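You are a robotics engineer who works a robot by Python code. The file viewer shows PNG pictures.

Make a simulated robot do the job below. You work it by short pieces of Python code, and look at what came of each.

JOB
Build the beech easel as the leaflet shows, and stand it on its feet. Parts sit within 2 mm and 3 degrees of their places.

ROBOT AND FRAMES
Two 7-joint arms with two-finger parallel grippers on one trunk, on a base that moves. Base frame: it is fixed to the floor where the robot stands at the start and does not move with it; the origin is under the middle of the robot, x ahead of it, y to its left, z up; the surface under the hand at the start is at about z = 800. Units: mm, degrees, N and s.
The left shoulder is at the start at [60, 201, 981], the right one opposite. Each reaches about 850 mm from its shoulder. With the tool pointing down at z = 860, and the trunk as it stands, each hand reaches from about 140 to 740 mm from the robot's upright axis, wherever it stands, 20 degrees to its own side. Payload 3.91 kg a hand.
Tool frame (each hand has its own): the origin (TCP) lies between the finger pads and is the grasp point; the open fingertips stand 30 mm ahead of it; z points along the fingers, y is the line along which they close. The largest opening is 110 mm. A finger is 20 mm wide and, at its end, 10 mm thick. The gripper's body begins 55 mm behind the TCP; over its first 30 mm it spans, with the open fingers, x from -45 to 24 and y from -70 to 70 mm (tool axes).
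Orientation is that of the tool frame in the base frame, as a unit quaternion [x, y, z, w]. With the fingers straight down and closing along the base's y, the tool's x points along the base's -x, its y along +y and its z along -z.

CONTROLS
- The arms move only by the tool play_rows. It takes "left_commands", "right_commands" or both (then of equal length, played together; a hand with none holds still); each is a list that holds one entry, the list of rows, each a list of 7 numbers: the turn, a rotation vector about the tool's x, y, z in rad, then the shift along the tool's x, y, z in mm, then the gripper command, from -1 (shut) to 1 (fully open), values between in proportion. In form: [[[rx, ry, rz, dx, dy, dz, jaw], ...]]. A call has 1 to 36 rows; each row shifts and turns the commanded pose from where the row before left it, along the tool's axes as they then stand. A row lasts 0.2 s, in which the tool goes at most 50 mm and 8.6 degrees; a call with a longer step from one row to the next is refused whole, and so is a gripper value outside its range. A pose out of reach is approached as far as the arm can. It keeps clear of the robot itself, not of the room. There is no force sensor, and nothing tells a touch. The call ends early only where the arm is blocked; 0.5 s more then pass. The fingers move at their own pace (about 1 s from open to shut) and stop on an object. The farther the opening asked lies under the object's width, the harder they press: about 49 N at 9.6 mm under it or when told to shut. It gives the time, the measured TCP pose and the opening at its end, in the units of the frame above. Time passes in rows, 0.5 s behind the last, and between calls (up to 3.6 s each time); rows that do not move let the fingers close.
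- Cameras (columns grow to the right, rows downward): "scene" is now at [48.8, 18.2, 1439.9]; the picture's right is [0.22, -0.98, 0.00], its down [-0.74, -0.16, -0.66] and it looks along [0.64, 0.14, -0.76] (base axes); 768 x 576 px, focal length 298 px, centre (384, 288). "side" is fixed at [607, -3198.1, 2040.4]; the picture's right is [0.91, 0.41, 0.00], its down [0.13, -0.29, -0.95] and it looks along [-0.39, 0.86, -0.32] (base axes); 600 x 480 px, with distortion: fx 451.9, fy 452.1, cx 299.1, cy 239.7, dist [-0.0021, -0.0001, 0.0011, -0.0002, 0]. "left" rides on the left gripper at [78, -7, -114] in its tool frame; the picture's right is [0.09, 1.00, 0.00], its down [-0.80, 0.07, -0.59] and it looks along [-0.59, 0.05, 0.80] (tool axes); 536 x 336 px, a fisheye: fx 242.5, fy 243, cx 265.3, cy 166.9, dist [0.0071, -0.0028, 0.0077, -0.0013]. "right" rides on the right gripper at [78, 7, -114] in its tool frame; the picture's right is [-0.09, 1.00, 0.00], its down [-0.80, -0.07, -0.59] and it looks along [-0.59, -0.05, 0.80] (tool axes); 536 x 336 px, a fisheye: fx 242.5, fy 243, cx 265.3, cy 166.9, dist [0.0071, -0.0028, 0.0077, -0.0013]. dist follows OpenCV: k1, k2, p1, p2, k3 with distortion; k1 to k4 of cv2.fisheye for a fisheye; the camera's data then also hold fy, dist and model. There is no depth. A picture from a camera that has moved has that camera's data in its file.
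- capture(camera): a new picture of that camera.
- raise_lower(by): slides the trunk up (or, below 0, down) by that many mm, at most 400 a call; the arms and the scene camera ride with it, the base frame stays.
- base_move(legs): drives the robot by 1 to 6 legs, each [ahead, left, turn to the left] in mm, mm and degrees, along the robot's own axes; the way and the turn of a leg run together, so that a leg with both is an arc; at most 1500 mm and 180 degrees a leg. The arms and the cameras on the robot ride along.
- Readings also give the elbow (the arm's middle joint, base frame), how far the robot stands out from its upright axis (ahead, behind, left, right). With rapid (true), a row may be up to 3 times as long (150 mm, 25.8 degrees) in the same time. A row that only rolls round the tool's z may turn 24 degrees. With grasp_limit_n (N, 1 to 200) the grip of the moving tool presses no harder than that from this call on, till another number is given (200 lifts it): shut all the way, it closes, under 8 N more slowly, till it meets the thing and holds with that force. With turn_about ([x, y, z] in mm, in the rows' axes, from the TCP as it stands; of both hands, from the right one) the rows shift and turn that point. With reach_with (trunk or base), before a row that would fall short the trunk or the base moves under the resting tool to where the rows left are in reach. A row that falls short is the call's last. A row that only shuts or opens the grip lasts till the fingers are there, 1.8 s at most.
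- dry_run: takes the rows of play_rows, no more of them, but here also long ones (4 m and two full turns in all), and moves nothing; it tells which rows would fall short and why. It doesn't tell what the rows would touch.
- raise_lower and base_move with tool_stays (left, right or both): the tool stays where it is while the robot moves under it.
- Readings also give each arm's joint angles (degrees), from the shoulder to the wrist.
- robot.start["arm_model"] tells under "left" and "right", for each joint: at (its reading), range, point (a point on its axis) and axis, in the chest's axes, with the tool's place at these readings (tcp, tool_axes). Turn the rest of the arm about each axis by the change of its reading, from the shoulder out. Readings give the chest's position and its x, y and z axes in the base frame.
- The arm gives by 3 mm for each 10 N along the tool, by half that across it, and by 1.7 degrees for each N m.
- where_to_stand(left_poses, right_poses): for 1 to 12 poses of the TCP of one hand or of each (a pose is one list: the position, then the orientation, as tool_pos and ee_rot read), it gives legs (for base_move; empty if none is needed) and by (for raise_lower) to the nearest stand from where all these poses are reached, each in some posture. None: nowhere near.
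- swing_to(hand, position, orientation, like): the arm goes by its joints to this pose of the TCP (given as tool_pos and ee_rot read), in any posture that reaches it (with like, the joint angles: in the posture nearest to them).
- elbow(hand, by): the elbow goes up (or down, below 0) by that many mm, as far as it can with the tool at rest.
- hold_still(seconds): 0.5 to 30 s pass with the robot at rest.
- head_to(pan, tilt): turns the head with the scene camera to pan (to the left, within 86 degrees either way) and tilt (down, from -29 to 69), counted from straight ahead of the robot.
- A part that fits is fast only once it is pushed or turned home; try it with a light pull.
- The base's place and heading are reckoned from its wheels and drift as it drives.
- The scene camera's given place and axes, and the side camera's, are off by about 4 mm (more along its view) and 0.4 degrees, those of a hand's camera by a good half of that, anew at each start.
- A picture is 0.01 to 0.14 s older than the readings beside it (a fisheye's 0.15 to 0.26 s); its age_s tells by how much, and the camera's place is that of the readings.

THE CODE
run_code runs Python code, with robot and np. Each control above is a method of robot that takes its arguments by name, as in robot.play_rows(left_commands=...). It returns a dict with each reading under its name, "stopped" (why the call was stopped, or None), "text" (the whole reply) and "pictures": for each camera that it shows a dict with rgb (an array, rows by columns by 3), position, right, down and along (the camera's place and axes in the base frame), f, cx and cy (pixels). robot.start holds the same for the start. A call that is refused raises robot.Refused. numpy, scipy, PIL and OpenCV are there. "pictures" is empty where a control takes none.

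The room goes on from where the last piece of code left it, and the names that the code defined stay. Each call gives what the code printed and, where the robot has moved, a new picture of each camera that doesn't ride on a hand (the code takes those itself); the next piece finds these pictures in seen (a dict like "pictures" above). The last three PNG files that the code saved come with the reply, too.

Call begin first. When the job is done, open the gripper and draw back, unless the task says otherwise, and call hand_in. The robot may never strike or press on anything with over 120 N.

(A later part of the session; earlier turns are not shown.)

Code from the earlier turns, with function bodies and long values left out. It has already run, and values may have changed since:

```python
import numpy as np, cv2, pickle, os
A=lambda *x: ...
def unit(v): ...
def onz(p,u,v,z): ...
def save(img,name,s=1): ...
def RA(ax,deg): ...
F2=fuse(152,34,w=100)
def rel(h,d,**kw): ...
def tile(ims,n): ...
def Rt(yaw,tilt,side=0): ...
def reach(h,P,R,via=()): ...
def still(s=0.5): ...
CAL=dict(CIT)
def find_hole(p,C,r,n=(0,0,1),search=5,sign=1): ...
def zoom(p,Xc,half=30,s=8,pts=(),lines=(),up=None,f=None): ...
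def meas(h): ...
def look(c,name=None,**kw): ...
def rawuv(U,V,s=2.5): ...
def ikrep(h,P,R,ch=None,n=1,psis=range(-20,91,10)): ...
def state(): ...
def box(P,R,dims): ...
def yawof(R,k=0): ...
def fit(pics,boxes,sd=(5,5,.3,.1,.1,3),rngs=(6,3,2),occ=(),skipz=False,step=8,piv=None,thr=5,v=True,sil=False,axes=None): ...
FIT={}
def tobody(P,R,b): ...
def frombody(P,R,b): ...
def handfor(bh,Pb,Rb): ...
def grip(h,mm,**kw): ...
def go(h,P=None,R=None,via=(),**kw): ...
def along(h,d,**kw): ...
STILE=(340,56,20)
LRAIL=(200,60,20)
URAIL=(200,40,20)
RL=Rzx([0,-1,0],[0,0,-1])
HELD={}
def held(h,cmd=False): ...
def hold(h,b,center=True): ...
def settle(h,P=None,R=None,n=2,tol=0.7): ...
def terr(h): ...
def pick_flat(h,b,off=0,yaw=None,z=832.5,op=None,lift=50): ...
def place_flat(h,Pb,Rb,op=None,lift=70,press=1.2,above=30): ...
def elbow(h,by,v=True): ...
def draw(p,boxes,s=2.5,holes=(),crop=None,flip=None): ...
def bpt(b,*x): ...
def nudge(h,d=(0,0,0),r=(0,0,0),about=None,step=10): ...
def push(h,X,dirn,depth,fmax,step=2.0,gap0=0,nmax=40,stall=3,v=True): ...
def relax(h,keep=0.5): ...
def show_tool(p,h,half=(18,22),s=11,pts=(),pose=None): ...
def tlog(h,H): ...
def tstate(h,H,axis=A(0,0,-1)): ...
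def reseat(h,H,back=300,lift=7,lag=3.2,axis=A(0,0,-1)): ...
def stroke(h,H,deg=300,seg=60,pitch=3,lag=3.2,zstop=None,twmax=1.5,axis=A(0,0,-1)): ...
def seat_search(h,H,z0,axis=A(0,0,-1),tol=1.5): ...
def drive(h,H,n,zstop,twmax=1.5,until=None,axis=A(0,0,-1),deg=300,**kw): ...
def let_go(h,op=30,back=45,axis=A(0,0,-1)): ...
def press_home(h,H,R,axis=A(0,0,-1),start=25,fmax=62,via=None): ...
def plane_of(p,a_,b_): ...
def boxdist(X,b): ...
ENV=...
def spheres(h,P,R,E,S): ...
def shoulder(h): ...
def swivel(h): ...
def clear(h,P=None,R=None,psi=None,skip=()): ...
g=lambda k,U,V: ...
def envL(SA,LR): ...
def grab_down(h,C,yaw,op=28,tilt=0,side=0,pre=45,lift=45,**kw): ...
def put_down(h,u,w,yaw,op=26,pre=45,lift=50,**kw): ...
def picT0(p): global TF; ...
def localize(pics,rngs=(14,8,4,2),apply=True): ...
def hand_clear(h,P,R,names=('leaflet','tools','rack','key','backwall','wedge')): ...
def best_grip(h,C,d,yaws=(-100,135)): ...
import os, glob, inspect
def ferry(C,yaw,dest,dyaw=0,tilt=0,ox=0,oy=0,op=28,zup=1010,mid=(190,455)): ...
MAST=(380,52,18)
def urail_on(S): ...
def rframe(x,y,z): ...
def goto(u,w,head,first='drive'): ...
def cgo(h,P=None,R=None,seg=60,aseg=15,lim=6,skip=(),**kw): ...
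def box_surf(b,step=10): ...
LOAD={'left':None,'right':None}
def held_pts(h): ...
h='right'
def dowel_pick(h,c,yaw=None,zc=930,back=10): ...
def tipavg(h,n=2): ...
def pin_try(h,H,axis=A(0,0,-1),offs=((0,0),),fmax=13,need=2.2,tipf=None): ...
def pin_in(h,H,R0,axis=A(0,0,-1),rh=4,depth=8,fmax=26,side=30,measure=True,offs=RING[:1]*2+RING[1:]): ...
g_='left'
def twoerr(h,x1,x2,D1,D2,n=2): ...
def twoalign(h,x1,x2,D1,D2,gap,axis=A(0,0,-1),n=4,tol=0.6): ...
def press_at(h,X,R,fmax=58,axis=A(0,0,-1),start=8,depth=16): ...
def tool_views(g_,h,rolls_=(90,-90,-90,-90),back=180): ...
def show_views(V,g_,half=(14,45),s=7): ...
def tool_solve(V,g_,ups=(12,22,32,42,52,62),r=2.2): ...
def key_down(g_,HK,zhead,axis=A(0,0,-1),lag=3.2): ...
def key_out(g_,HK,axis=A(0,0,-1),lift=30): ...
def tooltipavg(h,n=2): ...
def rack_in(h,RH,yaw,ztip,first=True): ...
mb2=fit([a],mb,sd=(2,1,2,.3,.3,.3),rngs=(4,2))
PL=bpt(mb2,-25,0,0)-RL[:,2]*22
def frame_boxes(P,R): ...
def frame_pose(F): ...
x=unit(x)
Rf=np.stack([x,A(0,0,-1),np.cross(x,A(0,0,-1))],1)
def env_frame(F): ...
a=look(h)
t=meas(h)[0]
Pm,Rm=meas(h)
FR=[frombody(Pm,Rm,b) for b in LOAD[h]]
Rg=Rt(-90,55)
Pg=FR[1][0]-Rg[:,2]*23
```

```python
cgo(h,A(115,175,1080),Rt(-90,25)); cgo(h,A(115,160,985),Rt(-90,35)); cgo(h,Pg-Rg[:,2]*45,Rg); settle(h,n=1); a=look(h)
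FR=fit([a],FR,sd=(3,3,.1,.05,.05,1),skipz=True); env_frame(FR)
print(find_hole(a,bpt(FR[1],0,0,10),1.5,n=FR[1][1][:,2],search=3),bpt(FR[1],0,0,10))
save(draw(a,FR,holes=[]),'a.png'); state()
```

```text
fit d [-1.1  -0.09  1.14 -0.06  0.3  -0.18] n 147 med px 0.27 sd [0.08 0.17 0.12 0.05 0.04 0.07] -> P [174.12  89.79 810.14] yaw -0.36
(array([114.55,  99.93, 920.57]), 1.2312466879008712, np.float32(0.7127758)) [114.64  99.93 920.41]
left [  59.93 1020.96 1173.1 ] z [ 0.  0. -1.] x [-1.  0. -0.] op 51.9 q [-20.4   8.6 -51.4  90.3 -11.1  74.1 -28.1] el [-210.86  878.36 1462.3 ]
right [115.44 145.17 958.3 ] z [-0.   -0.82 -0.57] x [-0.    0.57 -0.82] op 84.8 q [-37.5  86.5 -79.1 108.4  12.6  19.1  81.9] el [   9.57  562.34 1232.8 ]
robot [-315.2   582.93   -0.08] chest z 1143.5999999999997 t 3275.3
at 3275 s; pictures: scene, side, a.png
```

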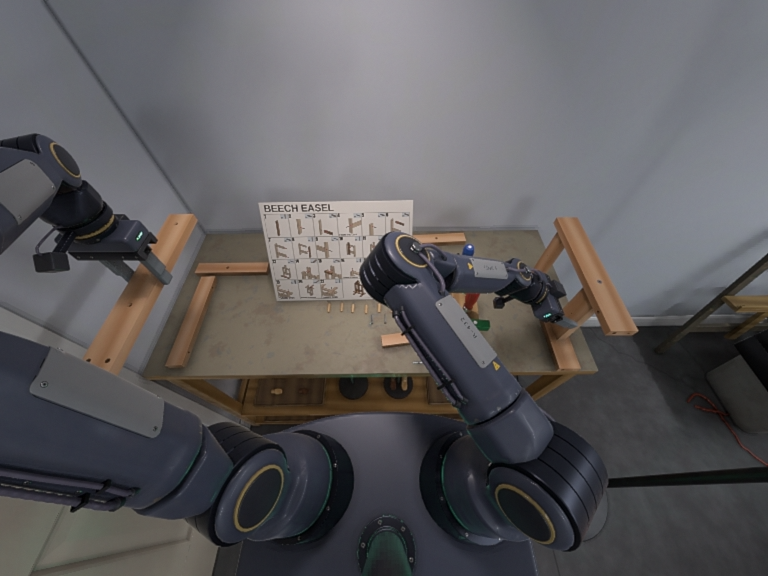

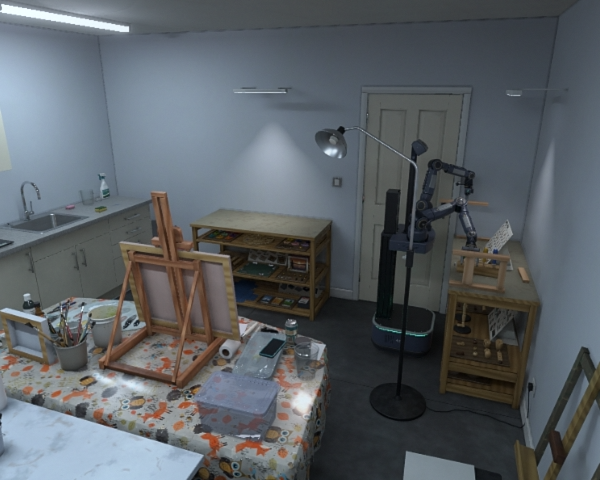

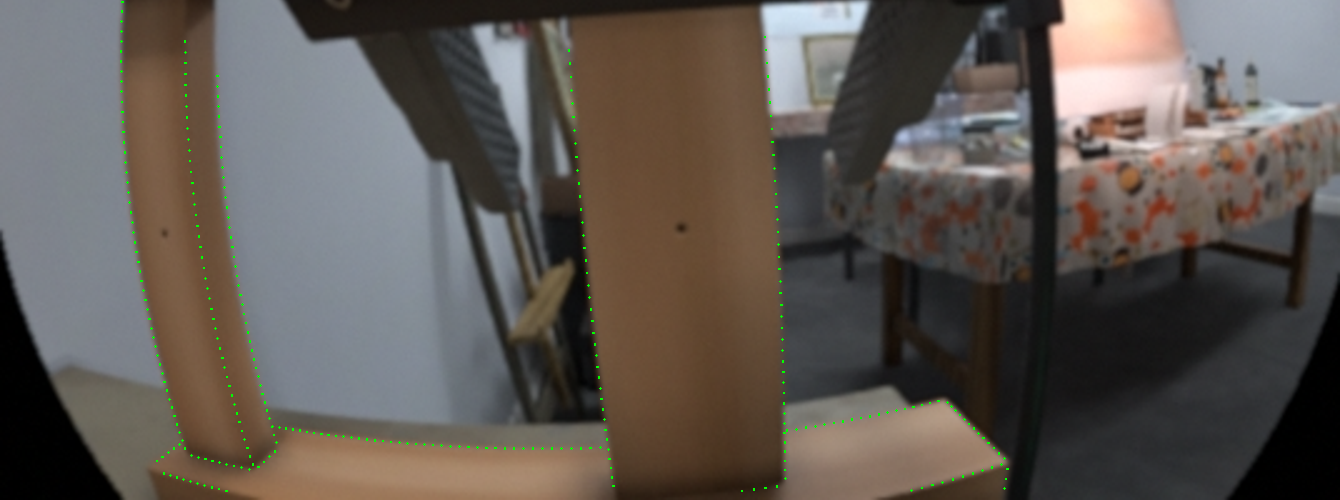

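```python
elbow(h,120); print(clear(h))
Rg=Rt(-90.3,55); Pg=FR[1][0]-Rg[:,2]*23
cgo(h,Pg,Rg,step=12,skip=('lrail',)); settle(h,n=1,tol=1.2); grip(h,0)
Pm,Rm=meas(h); LOAD[h]=[tobody(Pm,Rm,b) for b in FR]; HELD[h]=LOAD[h][1]; env_frame([]); Pf,Rf=frame_pose(FR); fh=[Rm.T@(Pf-Pm),Rm.T@Rf]
rel(h,(0,0,25),step=8,free=False); still(); print(terr(h))
P1,R1=handfor(fh,A(160,150,950),RA([1,0,0],-45)); print(P1,R1[:,2])
P2,R2=handfor(fh,A(155,160,930),np.eye(3)); print(P2,R2[:,2],Rf,reach(h,P2,R2,via=[(P1,R1)]))
```

```text
right elbow [   8.46  418.82 1349.6 ]
[(21, 'key', 38), (24, 'lrail', 42), (26, 'tools', 38)]
right opening 59.5 err [ 0.29  0.54 -1.08]
(array([-1.96,  1.18, -0.09]), array([ 0.17, -0.3 ,  0.04]))
[100.22 154.71 972.19] [ 0.   -0.17 -0.99]
[ 95.22 147.64 949.03] [ 0.    0.58 -0.82] [[ 1.   -0.    0.01]
 [-0.01  0.    1.  ]
 [-0.   -1.    0.  ]] (True, 'every row is in reach')
at 3285 s; pictures: scene, side
```

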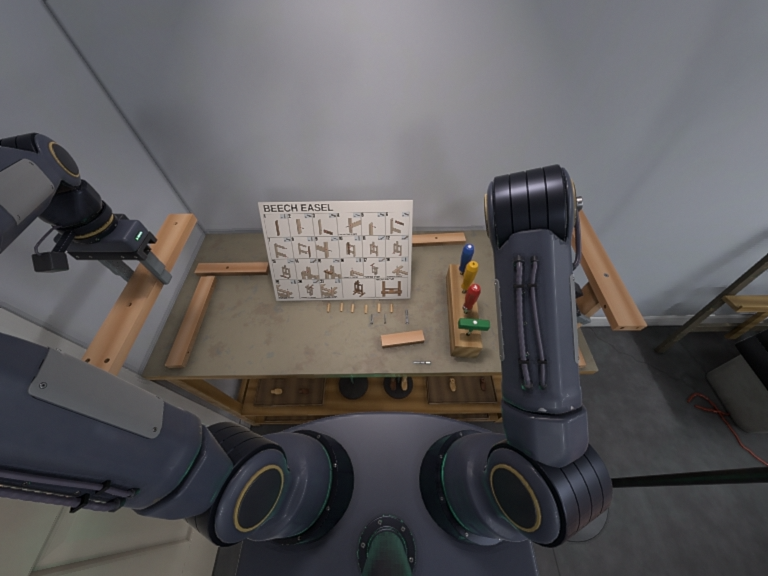

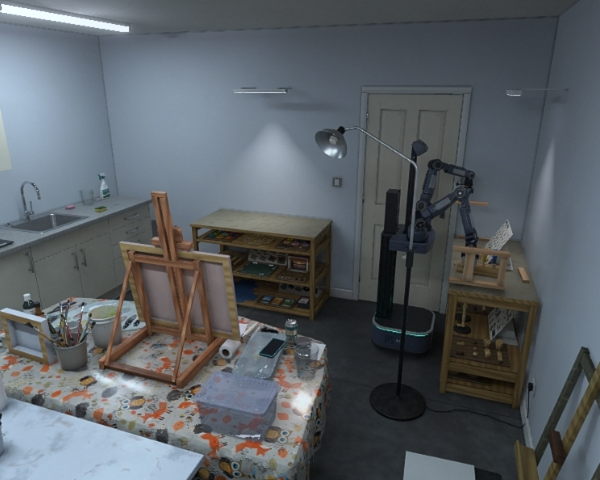

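```python
cgo(h,P1,R1,step=15); cgo(h,P2,R2,step=15); a=look(h)
P3,R3=handfor(fh,A(155,160,828),np.eye(3)); cgo(h,P3+A(0,0,14),R3,step=15); settle(h,n=1)
t=meas(h)[0]; push(h,t,(0,0,-1),20,10,step=2.5,gap0=t[2]-P3[2]); relax(h,0)
Pm,Rm=meas(h); FR=[frombody(Pm,Rm,b) for b in LOAD[h]]; grip(h,85); HELD[h]=None; LOAD[h]=None; along(h,-60,free=False); env_frame(FR)
cgo(h,A(110,160,1010),Rt(0,0),seg=80); grip(h,105); settle(h,n=1); f1=look(h); cgo(h,A(280,160,1010),Rt(0,0),seg=80); settle(h,n=1); f2=look(h)
FR=fit([f1,f2],frame_boxes(A(155,160,828),np.eye(3)),sd=(4,4,.1,.05,.05,1.5),skipz=True); env_frame(FR)
save(tile([draw(t,FR,2) for t in(f1,f2)],1),'a.png'); state(); print(frame_pose(FR))
```

```text
push 11.5:1N 8.2:0N 5.3:0N 3.5:0N 0.6:0N -0.0:5N -0.1:14N | lat [ 0.94 -0.82  0.  ] rot [ 0.4  -0.08 -0.07]
right opening 84.6 err [ 0.02 -0.35 -0.98]
right opening 104.6 err [1.01 1.05 1.2 ]
fit d [ 1.72  0.88 -0.26  0.1  -0.01  0.09] n 292 med px 0.30 sd [0.1  0.06 0.13 0.06 0.04 0.03] -> P [156.72 270.88 827.74] yaw 0.09
left [  58.45 1019.96 1172.7 ] z [ 0.  0. -1.] x [-1.  0. -0.] op 51.9 q [-20.4   8.5 -51.4  90.2 -11.2  74.2 -28. ] el [-208.79  879.21 1459.3 ]
right [ 279.82  160.25 1010.3 ] z [ 0. -0. -1.] x [-1. -0. -0.] op 104.6 q [ 24.   50.6  12.5  53.4 -30.3  72.7  -8.6] el [ -14.12  201.5  1305.2 ]
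robot [-315.2   582.93   -0.08] chest z 1142.8999999999999 t 3321.4
(array([156.9 , 160.88, 827.54]), array([[ 1., -0., -0.],
       [ 0.,  1., -0.],
       [ 0.,  0.,  1.]]))
at 3321 s; pictures: scene, side, a.png
```

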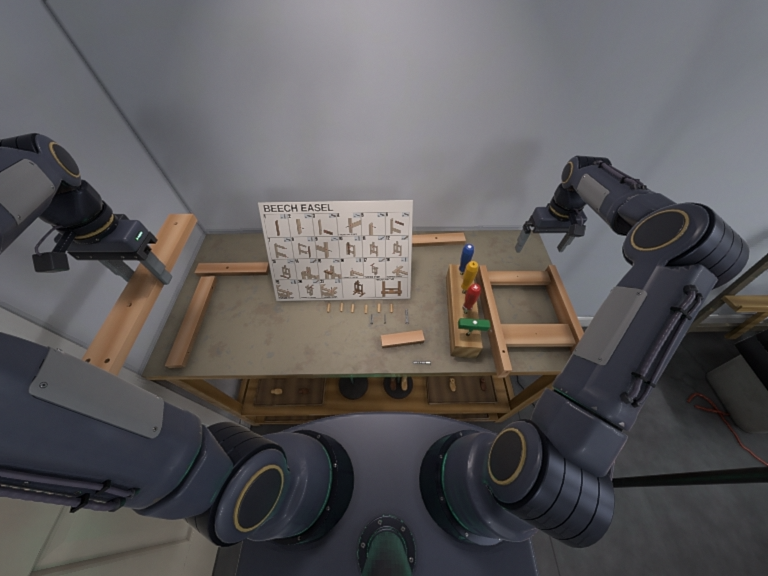

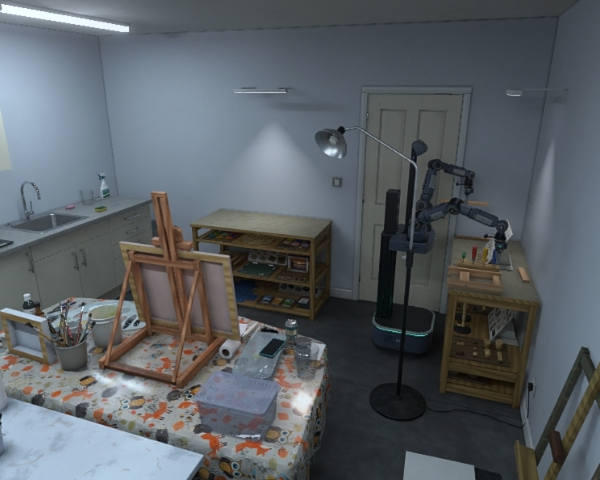

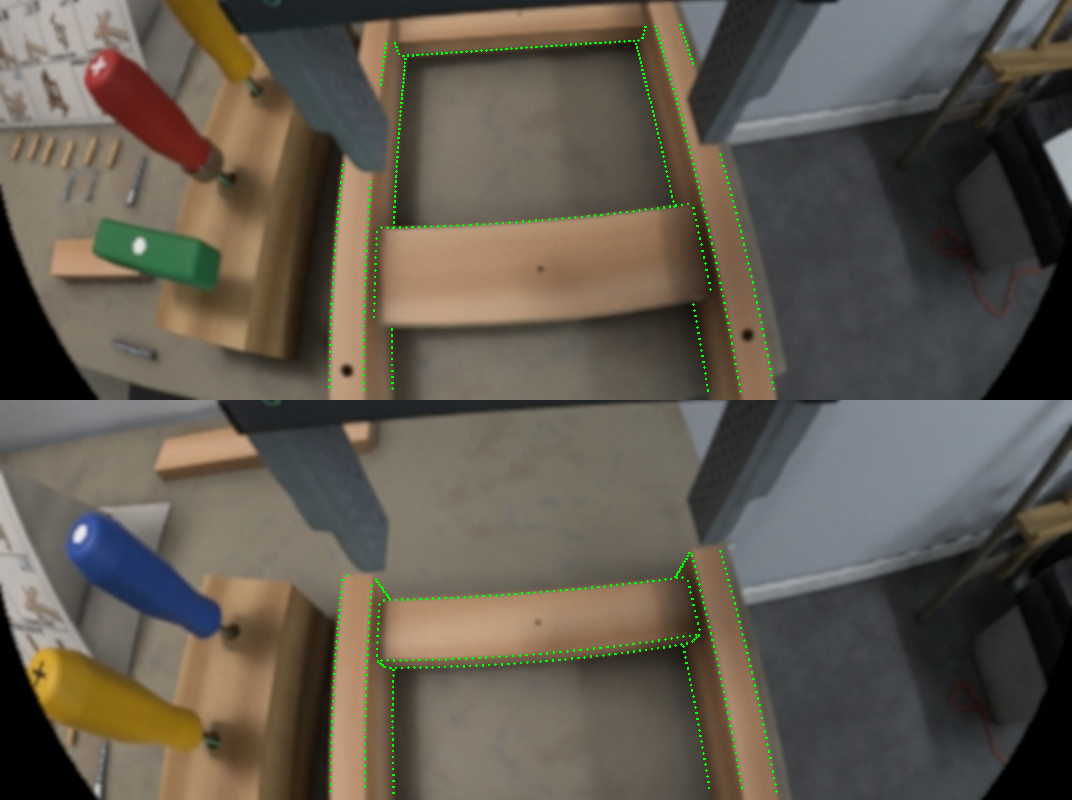

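```python
cgo(h,A(120,160,1080),seg=90)
Rb=np.stack([[0,1,0],[1,0,0],[0,0,-1]],1).astype(float); P,R=handfor(HELD[g_],A(90,815,809),Rb); print(P,R[:,0],R[:,2])
cgo(g_,A(70,850,1050),R,seg=80); MA=place_flat(g_,A(90,815,809),Rb,op=80); HELD[g_]=None
grip(g_,105); cgo(g_,A(100,900,960),Rt(-10,0)); settle(g_,n=1); m1=look(g_); cgo(g_,A(100,720,960),Rt(0,0),seg=90); settle(g_,n=1); m2=look(g_)
MA=box(MA[0],RA([0,0,1],yawof(MA[1])),MAST); MA=fit([m1,m2],MA,sd=(3,3,.3,.1,.1,1),skipz=True)
for p_,xs in((m1,[(40,0,3.8),(140,14,4),(140,-14,4)]),(m2,[(-160,0,3.8),(40,0,3.8)])):
    for x_,y_,r_ in xs:
        C,rr,qq=find_hole(p_,bpt(MA,x_,y_,9),r_,search=12); print((C-MA[0])@MA[1],rr,qq)
save(tile([draw(t,[MA],2) for t in(m1,m2)],1),'a.png'); state()
```

```text
[ 90.   790.4  831.19] [ 0.  1. -0.] [ 0. -0. -1.]
placed [ 89.43 814.37 809.38] [-0.7  -0.75  1.45]
left opening 79.3 err [ 0.51 -2.68  0.01]
left opening 105.5 err [-1.6  -1.42 -2.59]
fit d [ 0.47 -2.12  0.2   0.12 -0.05  0.3 ] n 190 med px 0.40 sd [0.07 0.21 0.19 0.09 0.1  0.04] -> P [ 89.9  812.24 809.2 ] yaw 90.24
[39.8  -0.11  9.  ] 3.3782580162099918 0.6552183
[140.24  14.82   9.  ] 3.6072819609900435 0.7503123
[140.02 -15.01   9.  ] 3.661259952047043 0.7662331
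[-160.25   -0.46    9.  ] 3.1616059132236742 0.61591065
[40.25 -1.14  9.  ] 3.669724133520362 0.56422913
left [101.02 720.35 959.4 ] z [-0. -0. -1.] x [-1.  0.  0.] op 105.5 q [-46.8  48.4 -48.9 112.9  25.2  36.5 -12.5] el [ -80.24  684.88 1411.2 ]
right [ 121.66  159.95 1078.9 ] z [ 0. -0. -1.] x [-1. -0. -0.] op 104.6 q [ 33.7  20.2  15.   91.1 -26.6  64.5  -9.7] el [-159.62  206.87 1417.4 ]
robot [-315.2   582.93   -0.08] chest z 1142.4999999999998 t 3350.1
at 3350 s; pictures: scene, side, a.png
```

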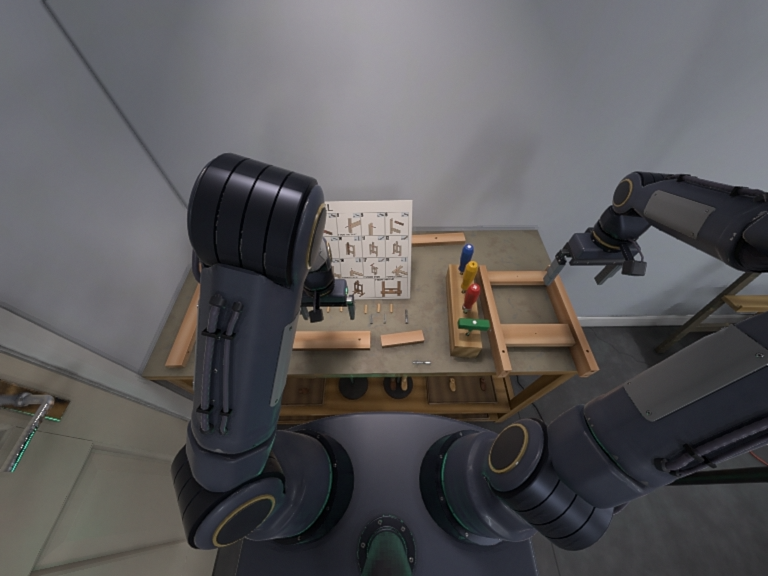

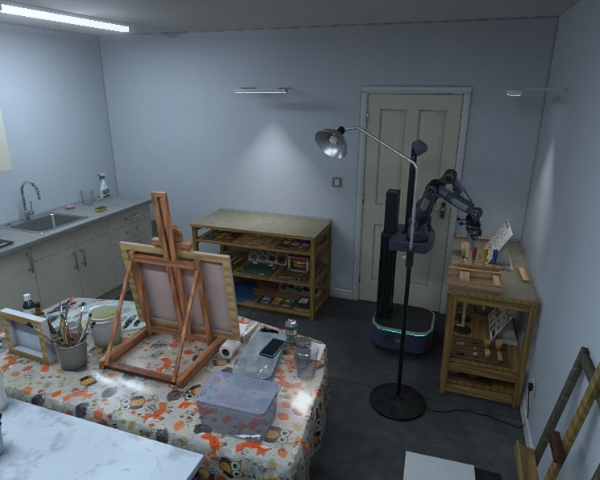

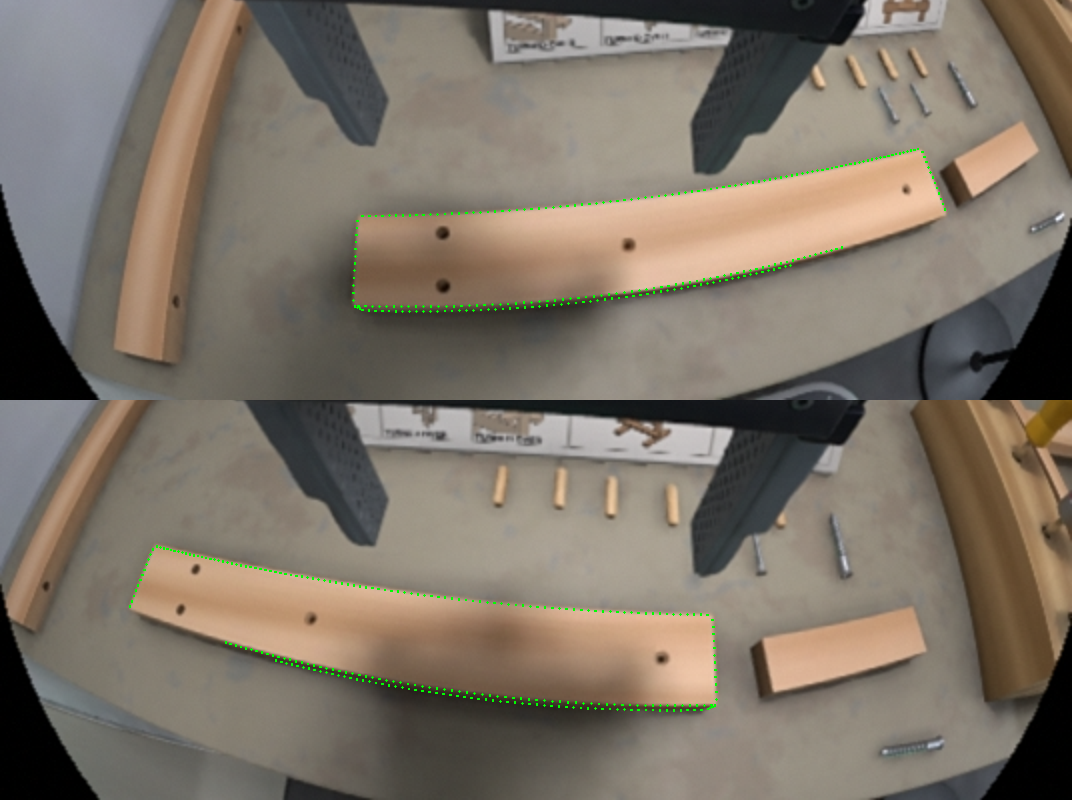

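```python
cgo(g_,A(30,1000,1100),Rt(-20,15),seg=90); elbow(g_,60)
PIL=[find_hole(f1,bpt(FR[1],0,0,10),1.4,search=3)[0],find_hole(f2,bpt(FR[2],0,0,10),1.4,search=3)[0]]; print(PIL,bpt(FR[1],0,0,10),bpt(FR[2],0,0,10))
grip(h,80); cgo(h,A(100,450,1100),Rt(45,0),seg=90); cgo(h,A(90,700,900),Rt(90,0),seg=90); settle(h,n=1); m3=look(h)
C=find_hole(m3,bpt(MA,-160,0,9),3.6,search=3)[0]; print(C-bpt(MA,-160,0,9)); MA[0][2]=809
pick_flat(h,MA,off=-20,yaw=90,z=833,lift=60); a=look(h); bb=frombody(a['P'],a['R'],HELD[h]); b_=fit([a],bb,sd=(1,1,.3,.2,.2,.5),rngs=(3,2),step=5)
cgo(h,A(90,600,1070),seg=80); cgo(h,A(150,300,1070),Rt(30,0),seg=80); cgo(h,A(235,160,1050),Rt(0,0),seg=80); elbow(h,60); state()
```

```text
left cmd [  65.  860. 1030.] err [-3.08  1.26 -1.3 ] [ 0.22 -0.02  0.06] open 105.5
left elbow [-259.22  899.53 1459.4 ]
[array([ 96.41, 160.7 , 837.53]), array([296.98, 160.78, 837.57])] [ 96.89 160.76 837.53] [296.89 161.09 837.57]
right opening 79.7 err [-0.05  1.18  0.1 ]
right cmd [ 90. 700. 900.] err [-3.74 -1.31  0.1 ] [-0.16  0.01  0.18] open 79.7
[ 0.14 -0.69  0.  ]
right opening 51.5 err [-0.24 -0.05 -0.5 ]
in hand [-20.52  -0.    23.83] y was -0.52
fit d [ 0.31  0.02  0.4  -0.38 -0.01 -0.14] n 34 med px 0.11 sd [0.11 1.   0.27 0.21 0.2  0.09] -> P [ 90.21 813.67 868.14] yaw 90.06
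right cmd [ 150.  300. 1070.] err [ 1.13 -2.16 -2.9 ] [ 0.19 -0.31  0.02] open 51.5
right elbow [ -42.38  255.36 1373.5 ]
left [  30.16  999.62 1098.6 ] z [ 0.24 -0.08 -0.97] x [-0.91  0.33 -0.26] op 105.5 q [-41.8  -1.7 -76.5 111.1  -7.3  49.3 -53.5] el [-261.3  902.5 1456.2]
right [ 233.59  161.5  1049.1 ] z [ 0.  0. -1.] x [-1. -0. -0.] op 51.5 q [  9.6  40.  -16.3  65.9  -8.6  67.8 -18.9] el [ -42.38  255.36 1373.5 ]
robot [-315.2   582.93   -0.08] chest z 1141.6999999999998 t 3390.8
at 3391 s; pictures: scene, side
```

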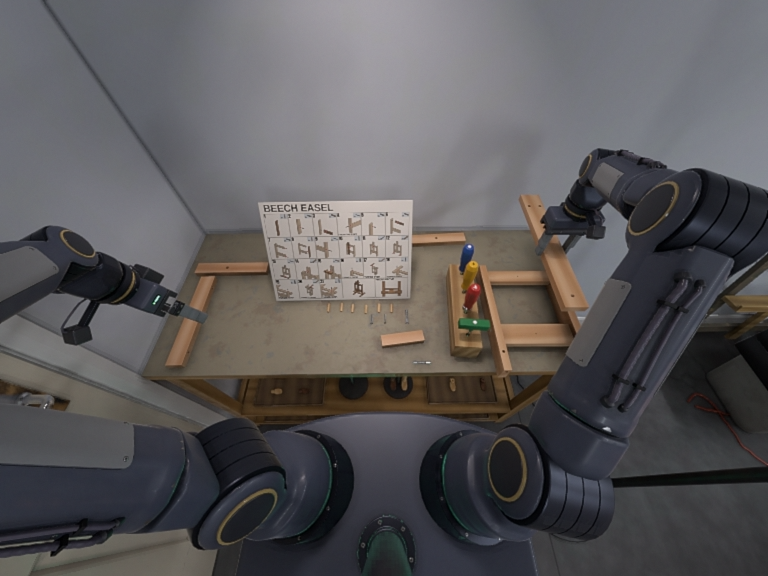

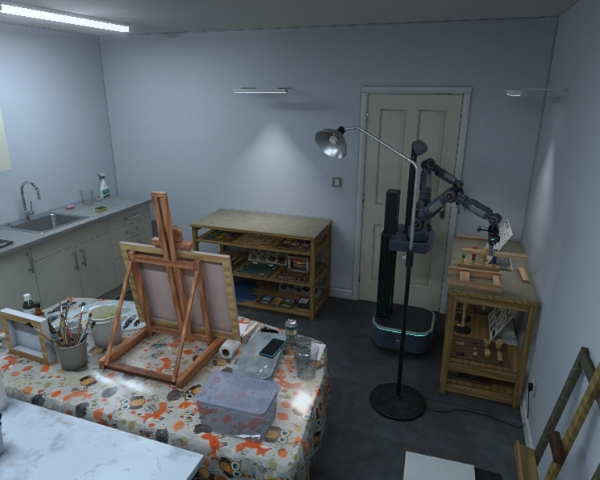

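```python
HELD[h][0][0]-=0.4
Pa=(PIL[0]+bpt(FR[1],0,0,10))/2; Pb_=(PIL[1]+bpt(FR[2],0,0,10))/2; Pa[2]=Pb_[2]=838
x=unit(Pb_-Pa); RM=np.stack([x,np.cross([0,0,1],x),[0,0,1]],1); PM=(Pa+Pb_)/2+x*60+A(0,0,9)
P,R=handfor(HELD[h],PM,RM); go(h,P+A(0,0,25),R); settle(h,n=1); go(h,P+A(0,0,4),R,step=8)
twoalign(h,(-160,0,-9),(40,0,-9),Pa,Pb_,2.5,n=5,tol=0.5)
t=bpt(held(h),-20,0,-9); push(h,t,(0,0,-1),8,5,step=1.2,gap0=t[2]-838); relax(h,0.3); print(twoerr(h,(-160,0,-9),(40,0,-9),Pa,Pb_))
MA=held(h); grip(h,56); grip(h,76); HELD[h]=None; rel(h,(0,0,45),free=False); grip(h,105)
def over(h,X,d=150,yaw=0,tilt=0):
    R=Rt(yaw,tilt); return A(X)+A(0,0,d)-R@CAL[h][0],R
ims=[];MV=[]
for X in(Pb_,Pa):
    P,R=over(h,X+A(0,0,18),175,0,-15); go(h,P,R); settle(h,n=1); p=look(h); MV.append(p); ims.append(zoom(p,X+A(0,0,9),10,22,pts=[X]))
save(tile(ims,2),'a.png'); MA=fit(MV,MA,sd=(2,2,.1,.05,.05,.5),occ=[]); F2=fit(MV,FR,sd=(2,2,.1,.05,.05,.5),occ=[MA],skipz=True)
print(bpt(MA,-160,0,-9)-bpt(F2[1],0,0,10),bpt(MA,40,0,-9)-bpt(F2[2],0,0,10)); save(tile([draw(p,F2+[MA],2) for p in MV],1),'b.png')
```

```text
e [-0.38 -1.3   1.54] [-0.67 -1.79  1.83]
  e [-0.13 -0.47  1.19] [-0.42  0.    0.45]
push 2.3:1N 0.6:0N 0.4:2N -0.3:4N -0.4:7N | lat [0.88 0.39 0.  ] rot [ 0.18 -0.38 -0.05]
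[[ 0.8  -0.71 -0.46]
 [ 0.51  0.15 -0.05]]
right opening 55.7 err [ 0.27 -2.27  0.62]
right opening 76.6 err [ 0.17 -2.27  0.82]
right opening 105.6 err [-1.38 -2.85  0.22]
Traceback (most recent call last):
  File "code184", line 12, in <module>
    P,R=over(h,X+A(0,0,18),175,0,-15); go(h,P,R); settle(h,n=1); p=look(h); MV.append(p); ims.append(zoom(p,X+A(0,0,9),10,22,pts=[X]))
                                       ~~^^^^^^^
RuntimeError: not in reach: right hand would fall short: row 2 (row 2: joint 4 at its end (1 is at the shoulder); short by 28.0 mm and 4.0 degrees; no clear posture reaches the last pose from here; it does with the base 100.0 mm ahead and 0.0 to the left; it does with the tool turned by [2.0, -30.0, 0.0] degrees about the base axes; with reach_with the robot looks for a place from which the rows are in reach)
at 3409 s; pictures: scene, side
```

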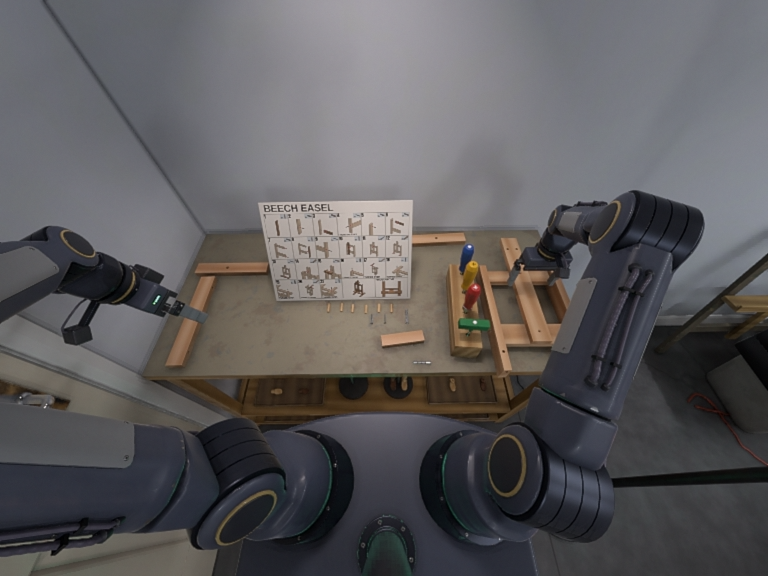

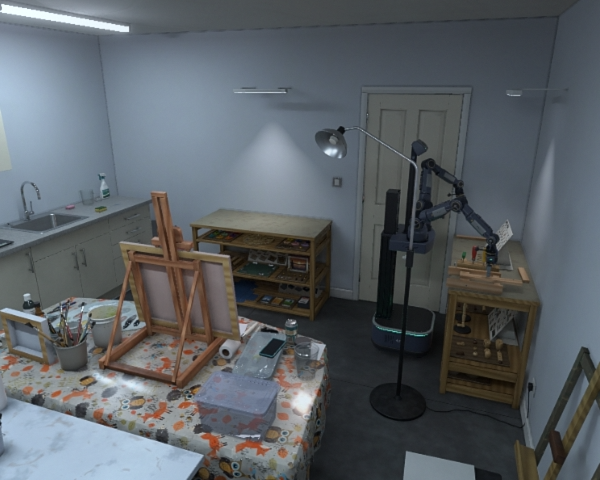

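```python
env_frame(FR+[MA]); ims=[];MV=[]
for X,yaw in((Pb_,90),(Pa,0)):
    P,R=over(h,X+A(0,0,18),190,yaw,-6); cgo(h,P,R); settle(h,n=1); p=look(h); MV.append(p); ims.append(zoom(p,X+A(0,0,9),10,22,pts=[X]))
save(tile(ims,2),'a.png'); MA=fit(MV,MA,sd=(2,2,.1,.05,.05,.5),occ=[]); F2=fit(MV,FR,sd=(2,2,.1,.05,.05,.5),occ=[MA],skipz=True)
print(bpt(MA,-160,0,-9)-bpt(F2[1],0,0,10),bpt(MA,40,0,-9)-bpt(F2[2],0,0,10)); save(tile([draw(p,F2+[MA],2) for p in MV],1),'b.png')
for p,X in zip(MV,(Pb_,Pa)): print(find_hole(p,X+A(0,0,18),3.6,search=2)[0]-X)
```

```text
fit d [-1.41 -0.96  0.18  0.    0.03 -0.06] n 132 med px 0.14 sd [0.26 0.04 0.12 0.05 0.05 0.02] -> P [256.02 159.94 847.05] yaw 0.24
fit d [ 0.49  0.1   0.   -0.    0.02 -0.02] n 220 med px 0.28 sd [0.07 0.06 0.08 0.04 0.04 0.03] -> P [157.21 270.98 827.74] yaw 0.07
[-1.32 -1.65  0.24] [-1.32 -1.06  0.59]
[-1.3  -1.87 18.  ]
[-1.11 -1.59 18.  ]
at 3425 s; pictures: scene, side, a.png, b.png
```

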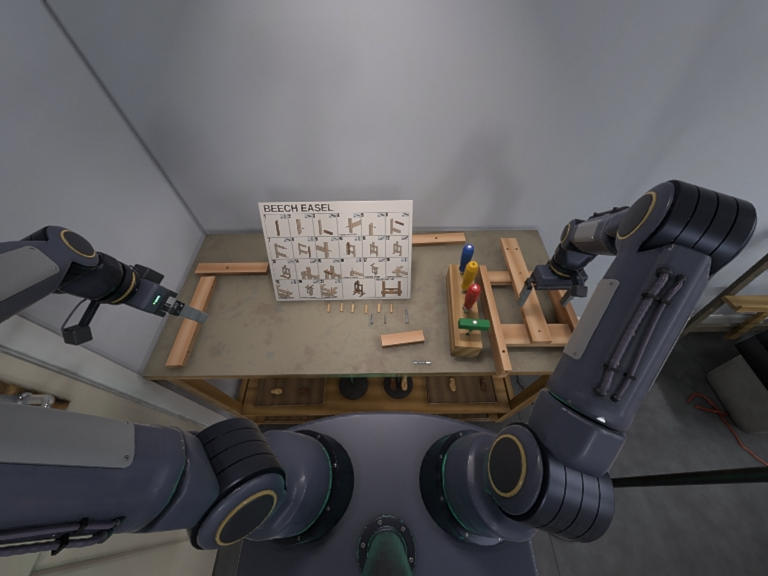

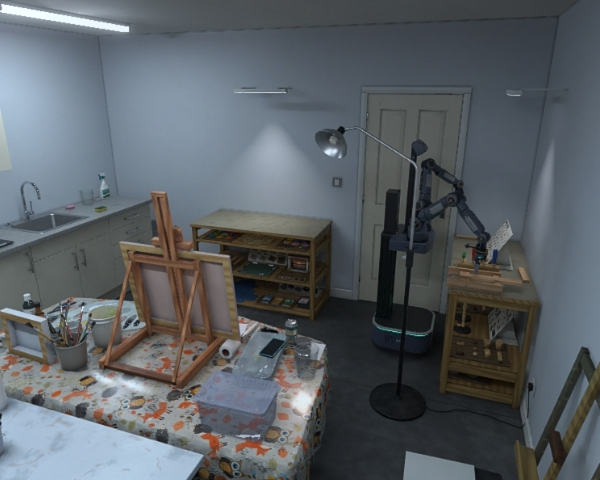

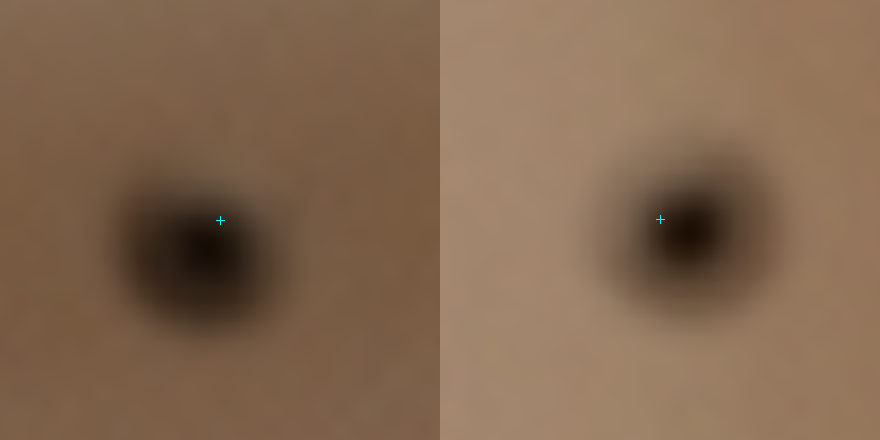

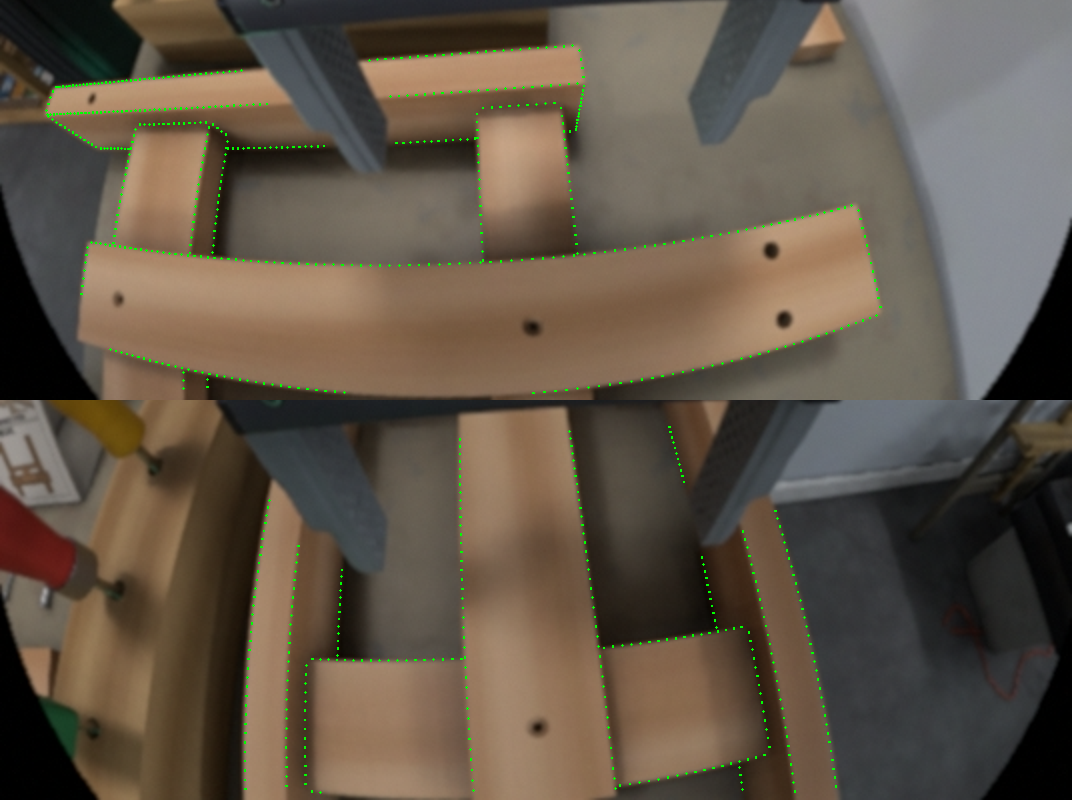

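```python
FR=F2; grip(h,72); Pg=bpt(MA,-95,0,0); Pg[2]=872; Pg[1]+=1.2; Rg=Rt(0.1,0)
go(h,Pg+A(0,0,30),Rg); settle(h,n=1); go(h,Pg,Rg,step=10); settle(h,n=2); grip(h,0,grasp_limit_n=20)
def mast_check(h,show=False):
    global MA
    p=look(h,free=False); F=fit([p],FR,sd=(2,2,1,.2,.2,.5),occ=[MA],skipz=True,v=False,step=5,rngs=(4,2)); Rm,t=FIT['T']
    zf=F[1][0][2]-FR[1][0][2]; M=[MA[0]+A(0,0,zf),MA[1],MA[2],MA[3]]
    M=fit([p],M,sd=(.01,2,.3,.1,.1,.5),v=False,step=4,rngs=(4,2)); C=find_hole(p,bpt(M,-160,0,9),3.6,search=3)[0]
    e=C-bpt(F[1],0,0,28); dy=yawof(M[1])-yawof(F[0][1]); e2=(M[0]-frame_pose(F)[0])@F[1][1][:,0]
    print('lower hole - pilot',e,'yaw %.2f'%dy,'side at middle %.2f'%e2,'zf %.1f'%zf)
    if show: save(draw(p,F+[M],holes=[C]),'a.png')
    return e,dy,e2
mast_check(h,True); mast_check(h); print(terr(h))
```

```text
right opening 72.4 err [ 0.66 -2.04  0.02]
right opening 52.1 err [-0.21 -0.31 -0.8 ]
lower hole - pilot [-1.81 -1.68  0.82] yaw -0.19 side at middle -1.29 zf -0.2
lower hole - pilot [-1.8  -1.71  0.82] yaw -0.18 side at middle -1.29 zf -0.2
(array([ 0.1 , -0.32, -0.45]), array([ 0.07,  0.01, -0.19]))
at 3433 s; pictures: scene, side, a.png
```

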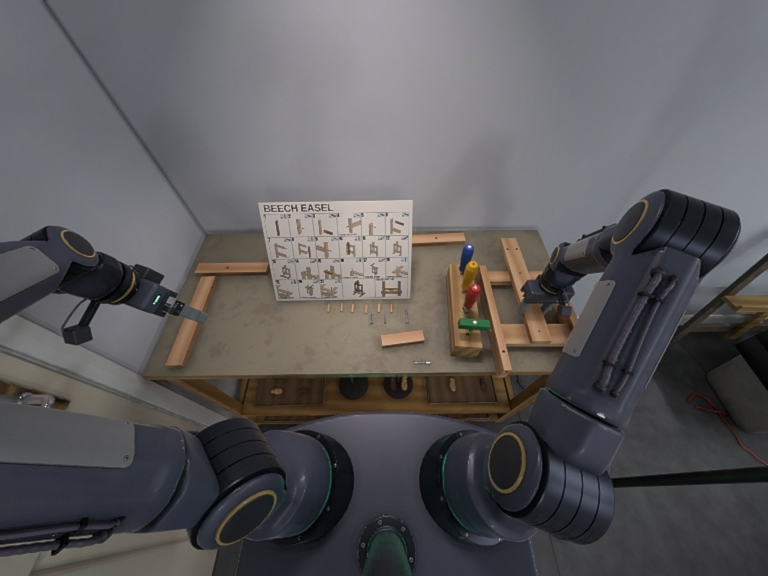

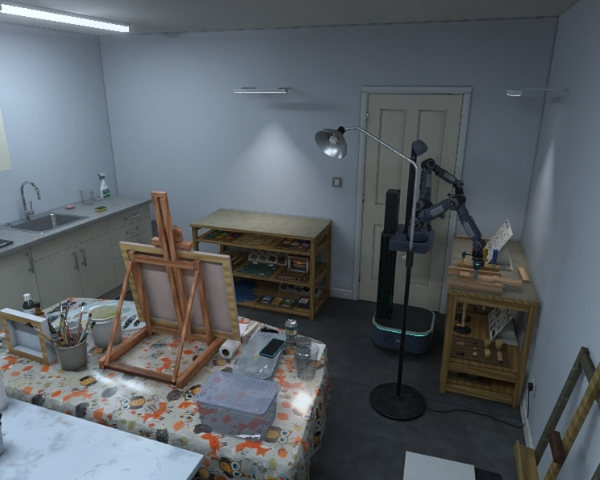

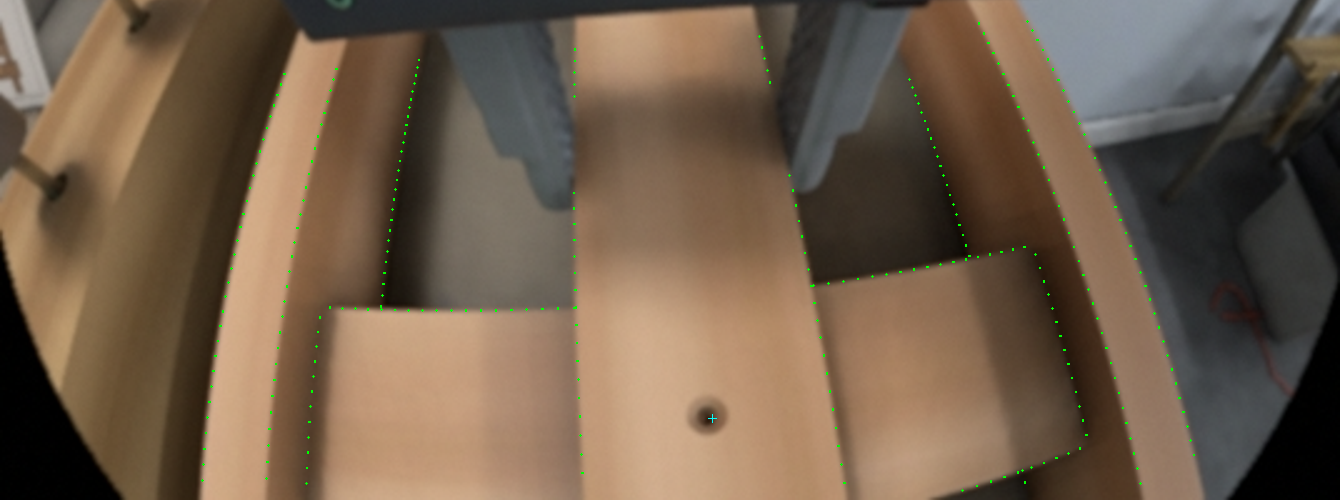

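```python
def mast_check(h,show=False,r=4.4):
    p=look(h,free=False); F=fit([p],FR,sd=(2,2,1,.2,.2,.5),occ=[MA],skipz=True,v=False,step=5,rngs=(4,2))
    zf=F[1][0][2]-FR[1][0][2]; M=[MA[0]+A(0,0,zf),MA[1],MA[2],MA[3]]
    M=fit([p],M,sd=(.01,2,.3,.1,.1,.5),v=False,step=4,rngs=(4,2)); C,rr,qq=find_hole(p,bpt(M,-160,0,9),r,search=3)
    e=C-bpt(F[1],0,0,28); e1=(bpt(M,-160,0,9)-bpt(F[1],0,0,28))[1]; e2=(bpt(M,40,0,9)-bpt(F[2],0,0,28))[1]
    print('lower hole - pilot',e,'r %.1f'%rr,'sides %.2f %.2f'%(e1,e2),'zf %.1f'%zf)
    if show: save(draw(p,F+[M],holes=[C]),'a.png')
    return A(e[0],(e[1]+e1)/2,0),e2
for i in range(6):
    e,e2=mast_check(h,True)
    if np.abs(e).max()<0.35 and abs(e2)<0.45: break
    nudge(h,-e*.7,(0,0,-np.degrees((e2-e[1])/200)*.7),about=Pa,step=3)
```

```text
lower hole - pilot [-1.83 -1.59  0.83] r 3.1 sides -0.73 -1.39 zf -0.2
lower hole - pilot [-1.2  -0.76  0.67] r 3.1 sides 0.09 -1.10 zf -0.3
lower hole - pilot [0.56 0.07 0.22] r 3.1 sides -1.86 -4.25 zf 0.8
lower hole - pilot [0.18 0.7  0.23] r 3.1 sides -1.27 -1.72 zf 0.5
lower hole - pilot [0.12 1.03 0.32] r 3.1 sides -0.90 -0.72 zf 0.4
lower hole - pilot [0.18 0.99 0.23] r 3.1 sides -0.86 -1.27 zf 0.4
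at 3442 s; pictures: scene, side, a.png
```

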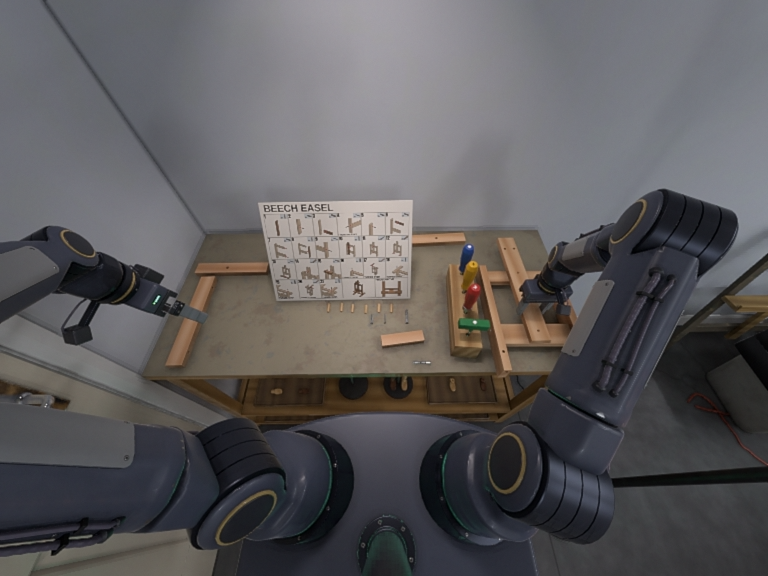

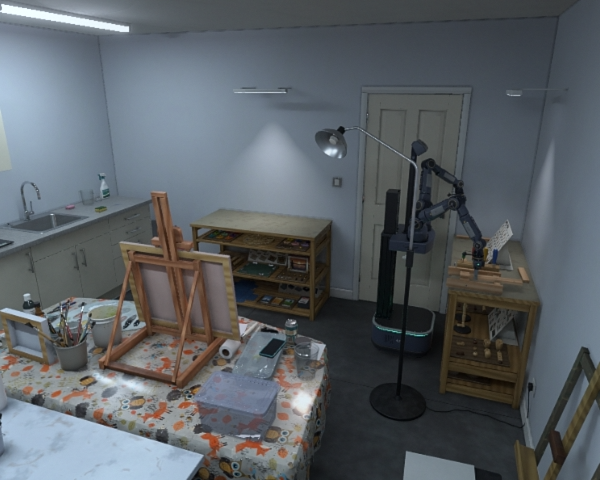

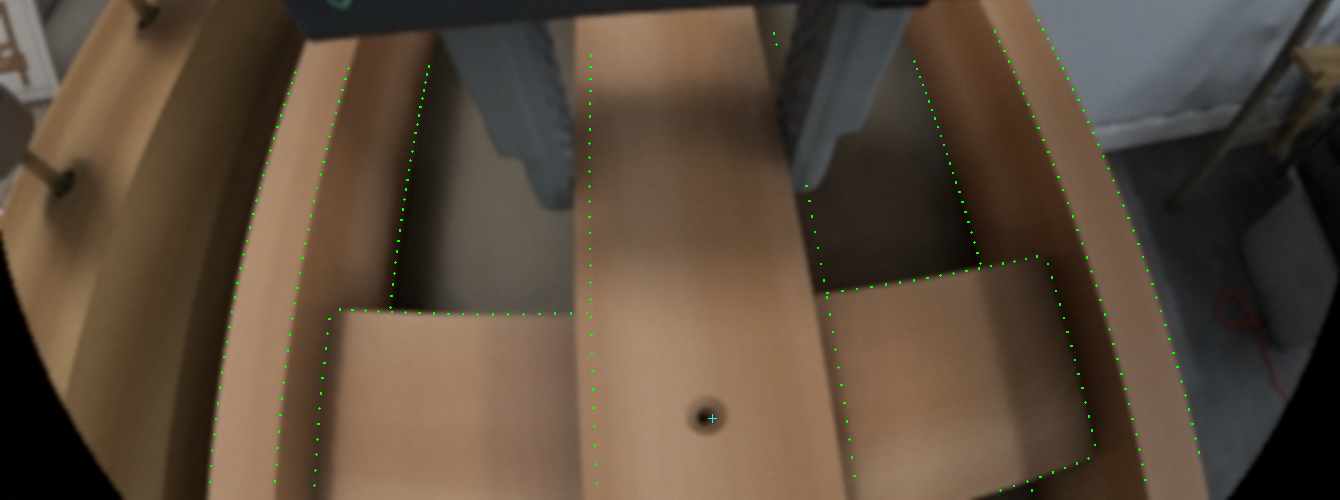

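```python
p=look(h,free=False); Pm,Rm=p['P'],p['R']
M=box(A(257.5,Pm[1]+95*np.sin(np.radians(yawof(Rm)+180)),847),RA([0,0,1],yawof(Rm)+180),MAST); M=fit([p],M,sd=(.01,2,.3,.1,.1,.5),step=4,rngs=(6,3,2))
C=onz(p,*rawuv(707,416),M[0][2]+9); dl=(C-bpt(M,-160,0,9))@M[1]; print(dl); M[0]=M[0]+M[1][:,0]*dl[0]; MH=tobody(Pm,Rm,M); print(MH[0])
def mast_check(h,show=True):
    p=look(h,free=False); M=frombody(p['P'],p['R'],MH); F=fit([p],FR,sd=(2,2,1,.2,.2,.5),occ=[M],skipz=True,v=False,step=5,rngs=(5,3,2))
    e=bpt(M,-160,0,-9)-bpt(F[1],0,0,10); e2=bpt(M,40,0,-9)-bpt(F[2],0,0,10); print(e,e2)
    if show: save(draw(p,F+[M],holes=[bpt(M,-160,0,9)]),'a.png')
    return e*A(1,1,0),e2[1]
for i in range(7):
    e,e2=mast_check(h)
    if np.abs(e).max()<0.35 and abs(e2)<0.45: break
    nudge(h,-e*.6,(0,0,-np.degrees((e2-e[1])/200)*.6),about=Pa,step=3)
```

```text
fit d [ 0.   -0.37  0.86 -0.01  0.1  -0.06] n 45 med px 0.07 sd [0.01 0.18 0.29 0.1  0.1  0.08] -> P [257.5  166.45 847.86] yaw 1.21
[ 0.6  -0.02 -0.28]
[-94.42  -0.39  24.32]
[0.72 1.44 0.83] [0.68 5.02 0.82]
[0.72 1.09 0.76] [0.69 4.   0.76]
[-0.25  0.1   0.71] [-0.25  0.48  0.92]
[-0.25  0.33  0.67] [-0.25  0.67  0.97]
[-0.2   0.31  0.65] [-0.2   0.75  1.13]
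[ 0.54 -0.8   0.58] [ 0.53 -0.13  1.17]
[0.24 0.19 0.55] [0.24 0.33 1.31]
at 3452 s; pictures: scene, side, a.png
```

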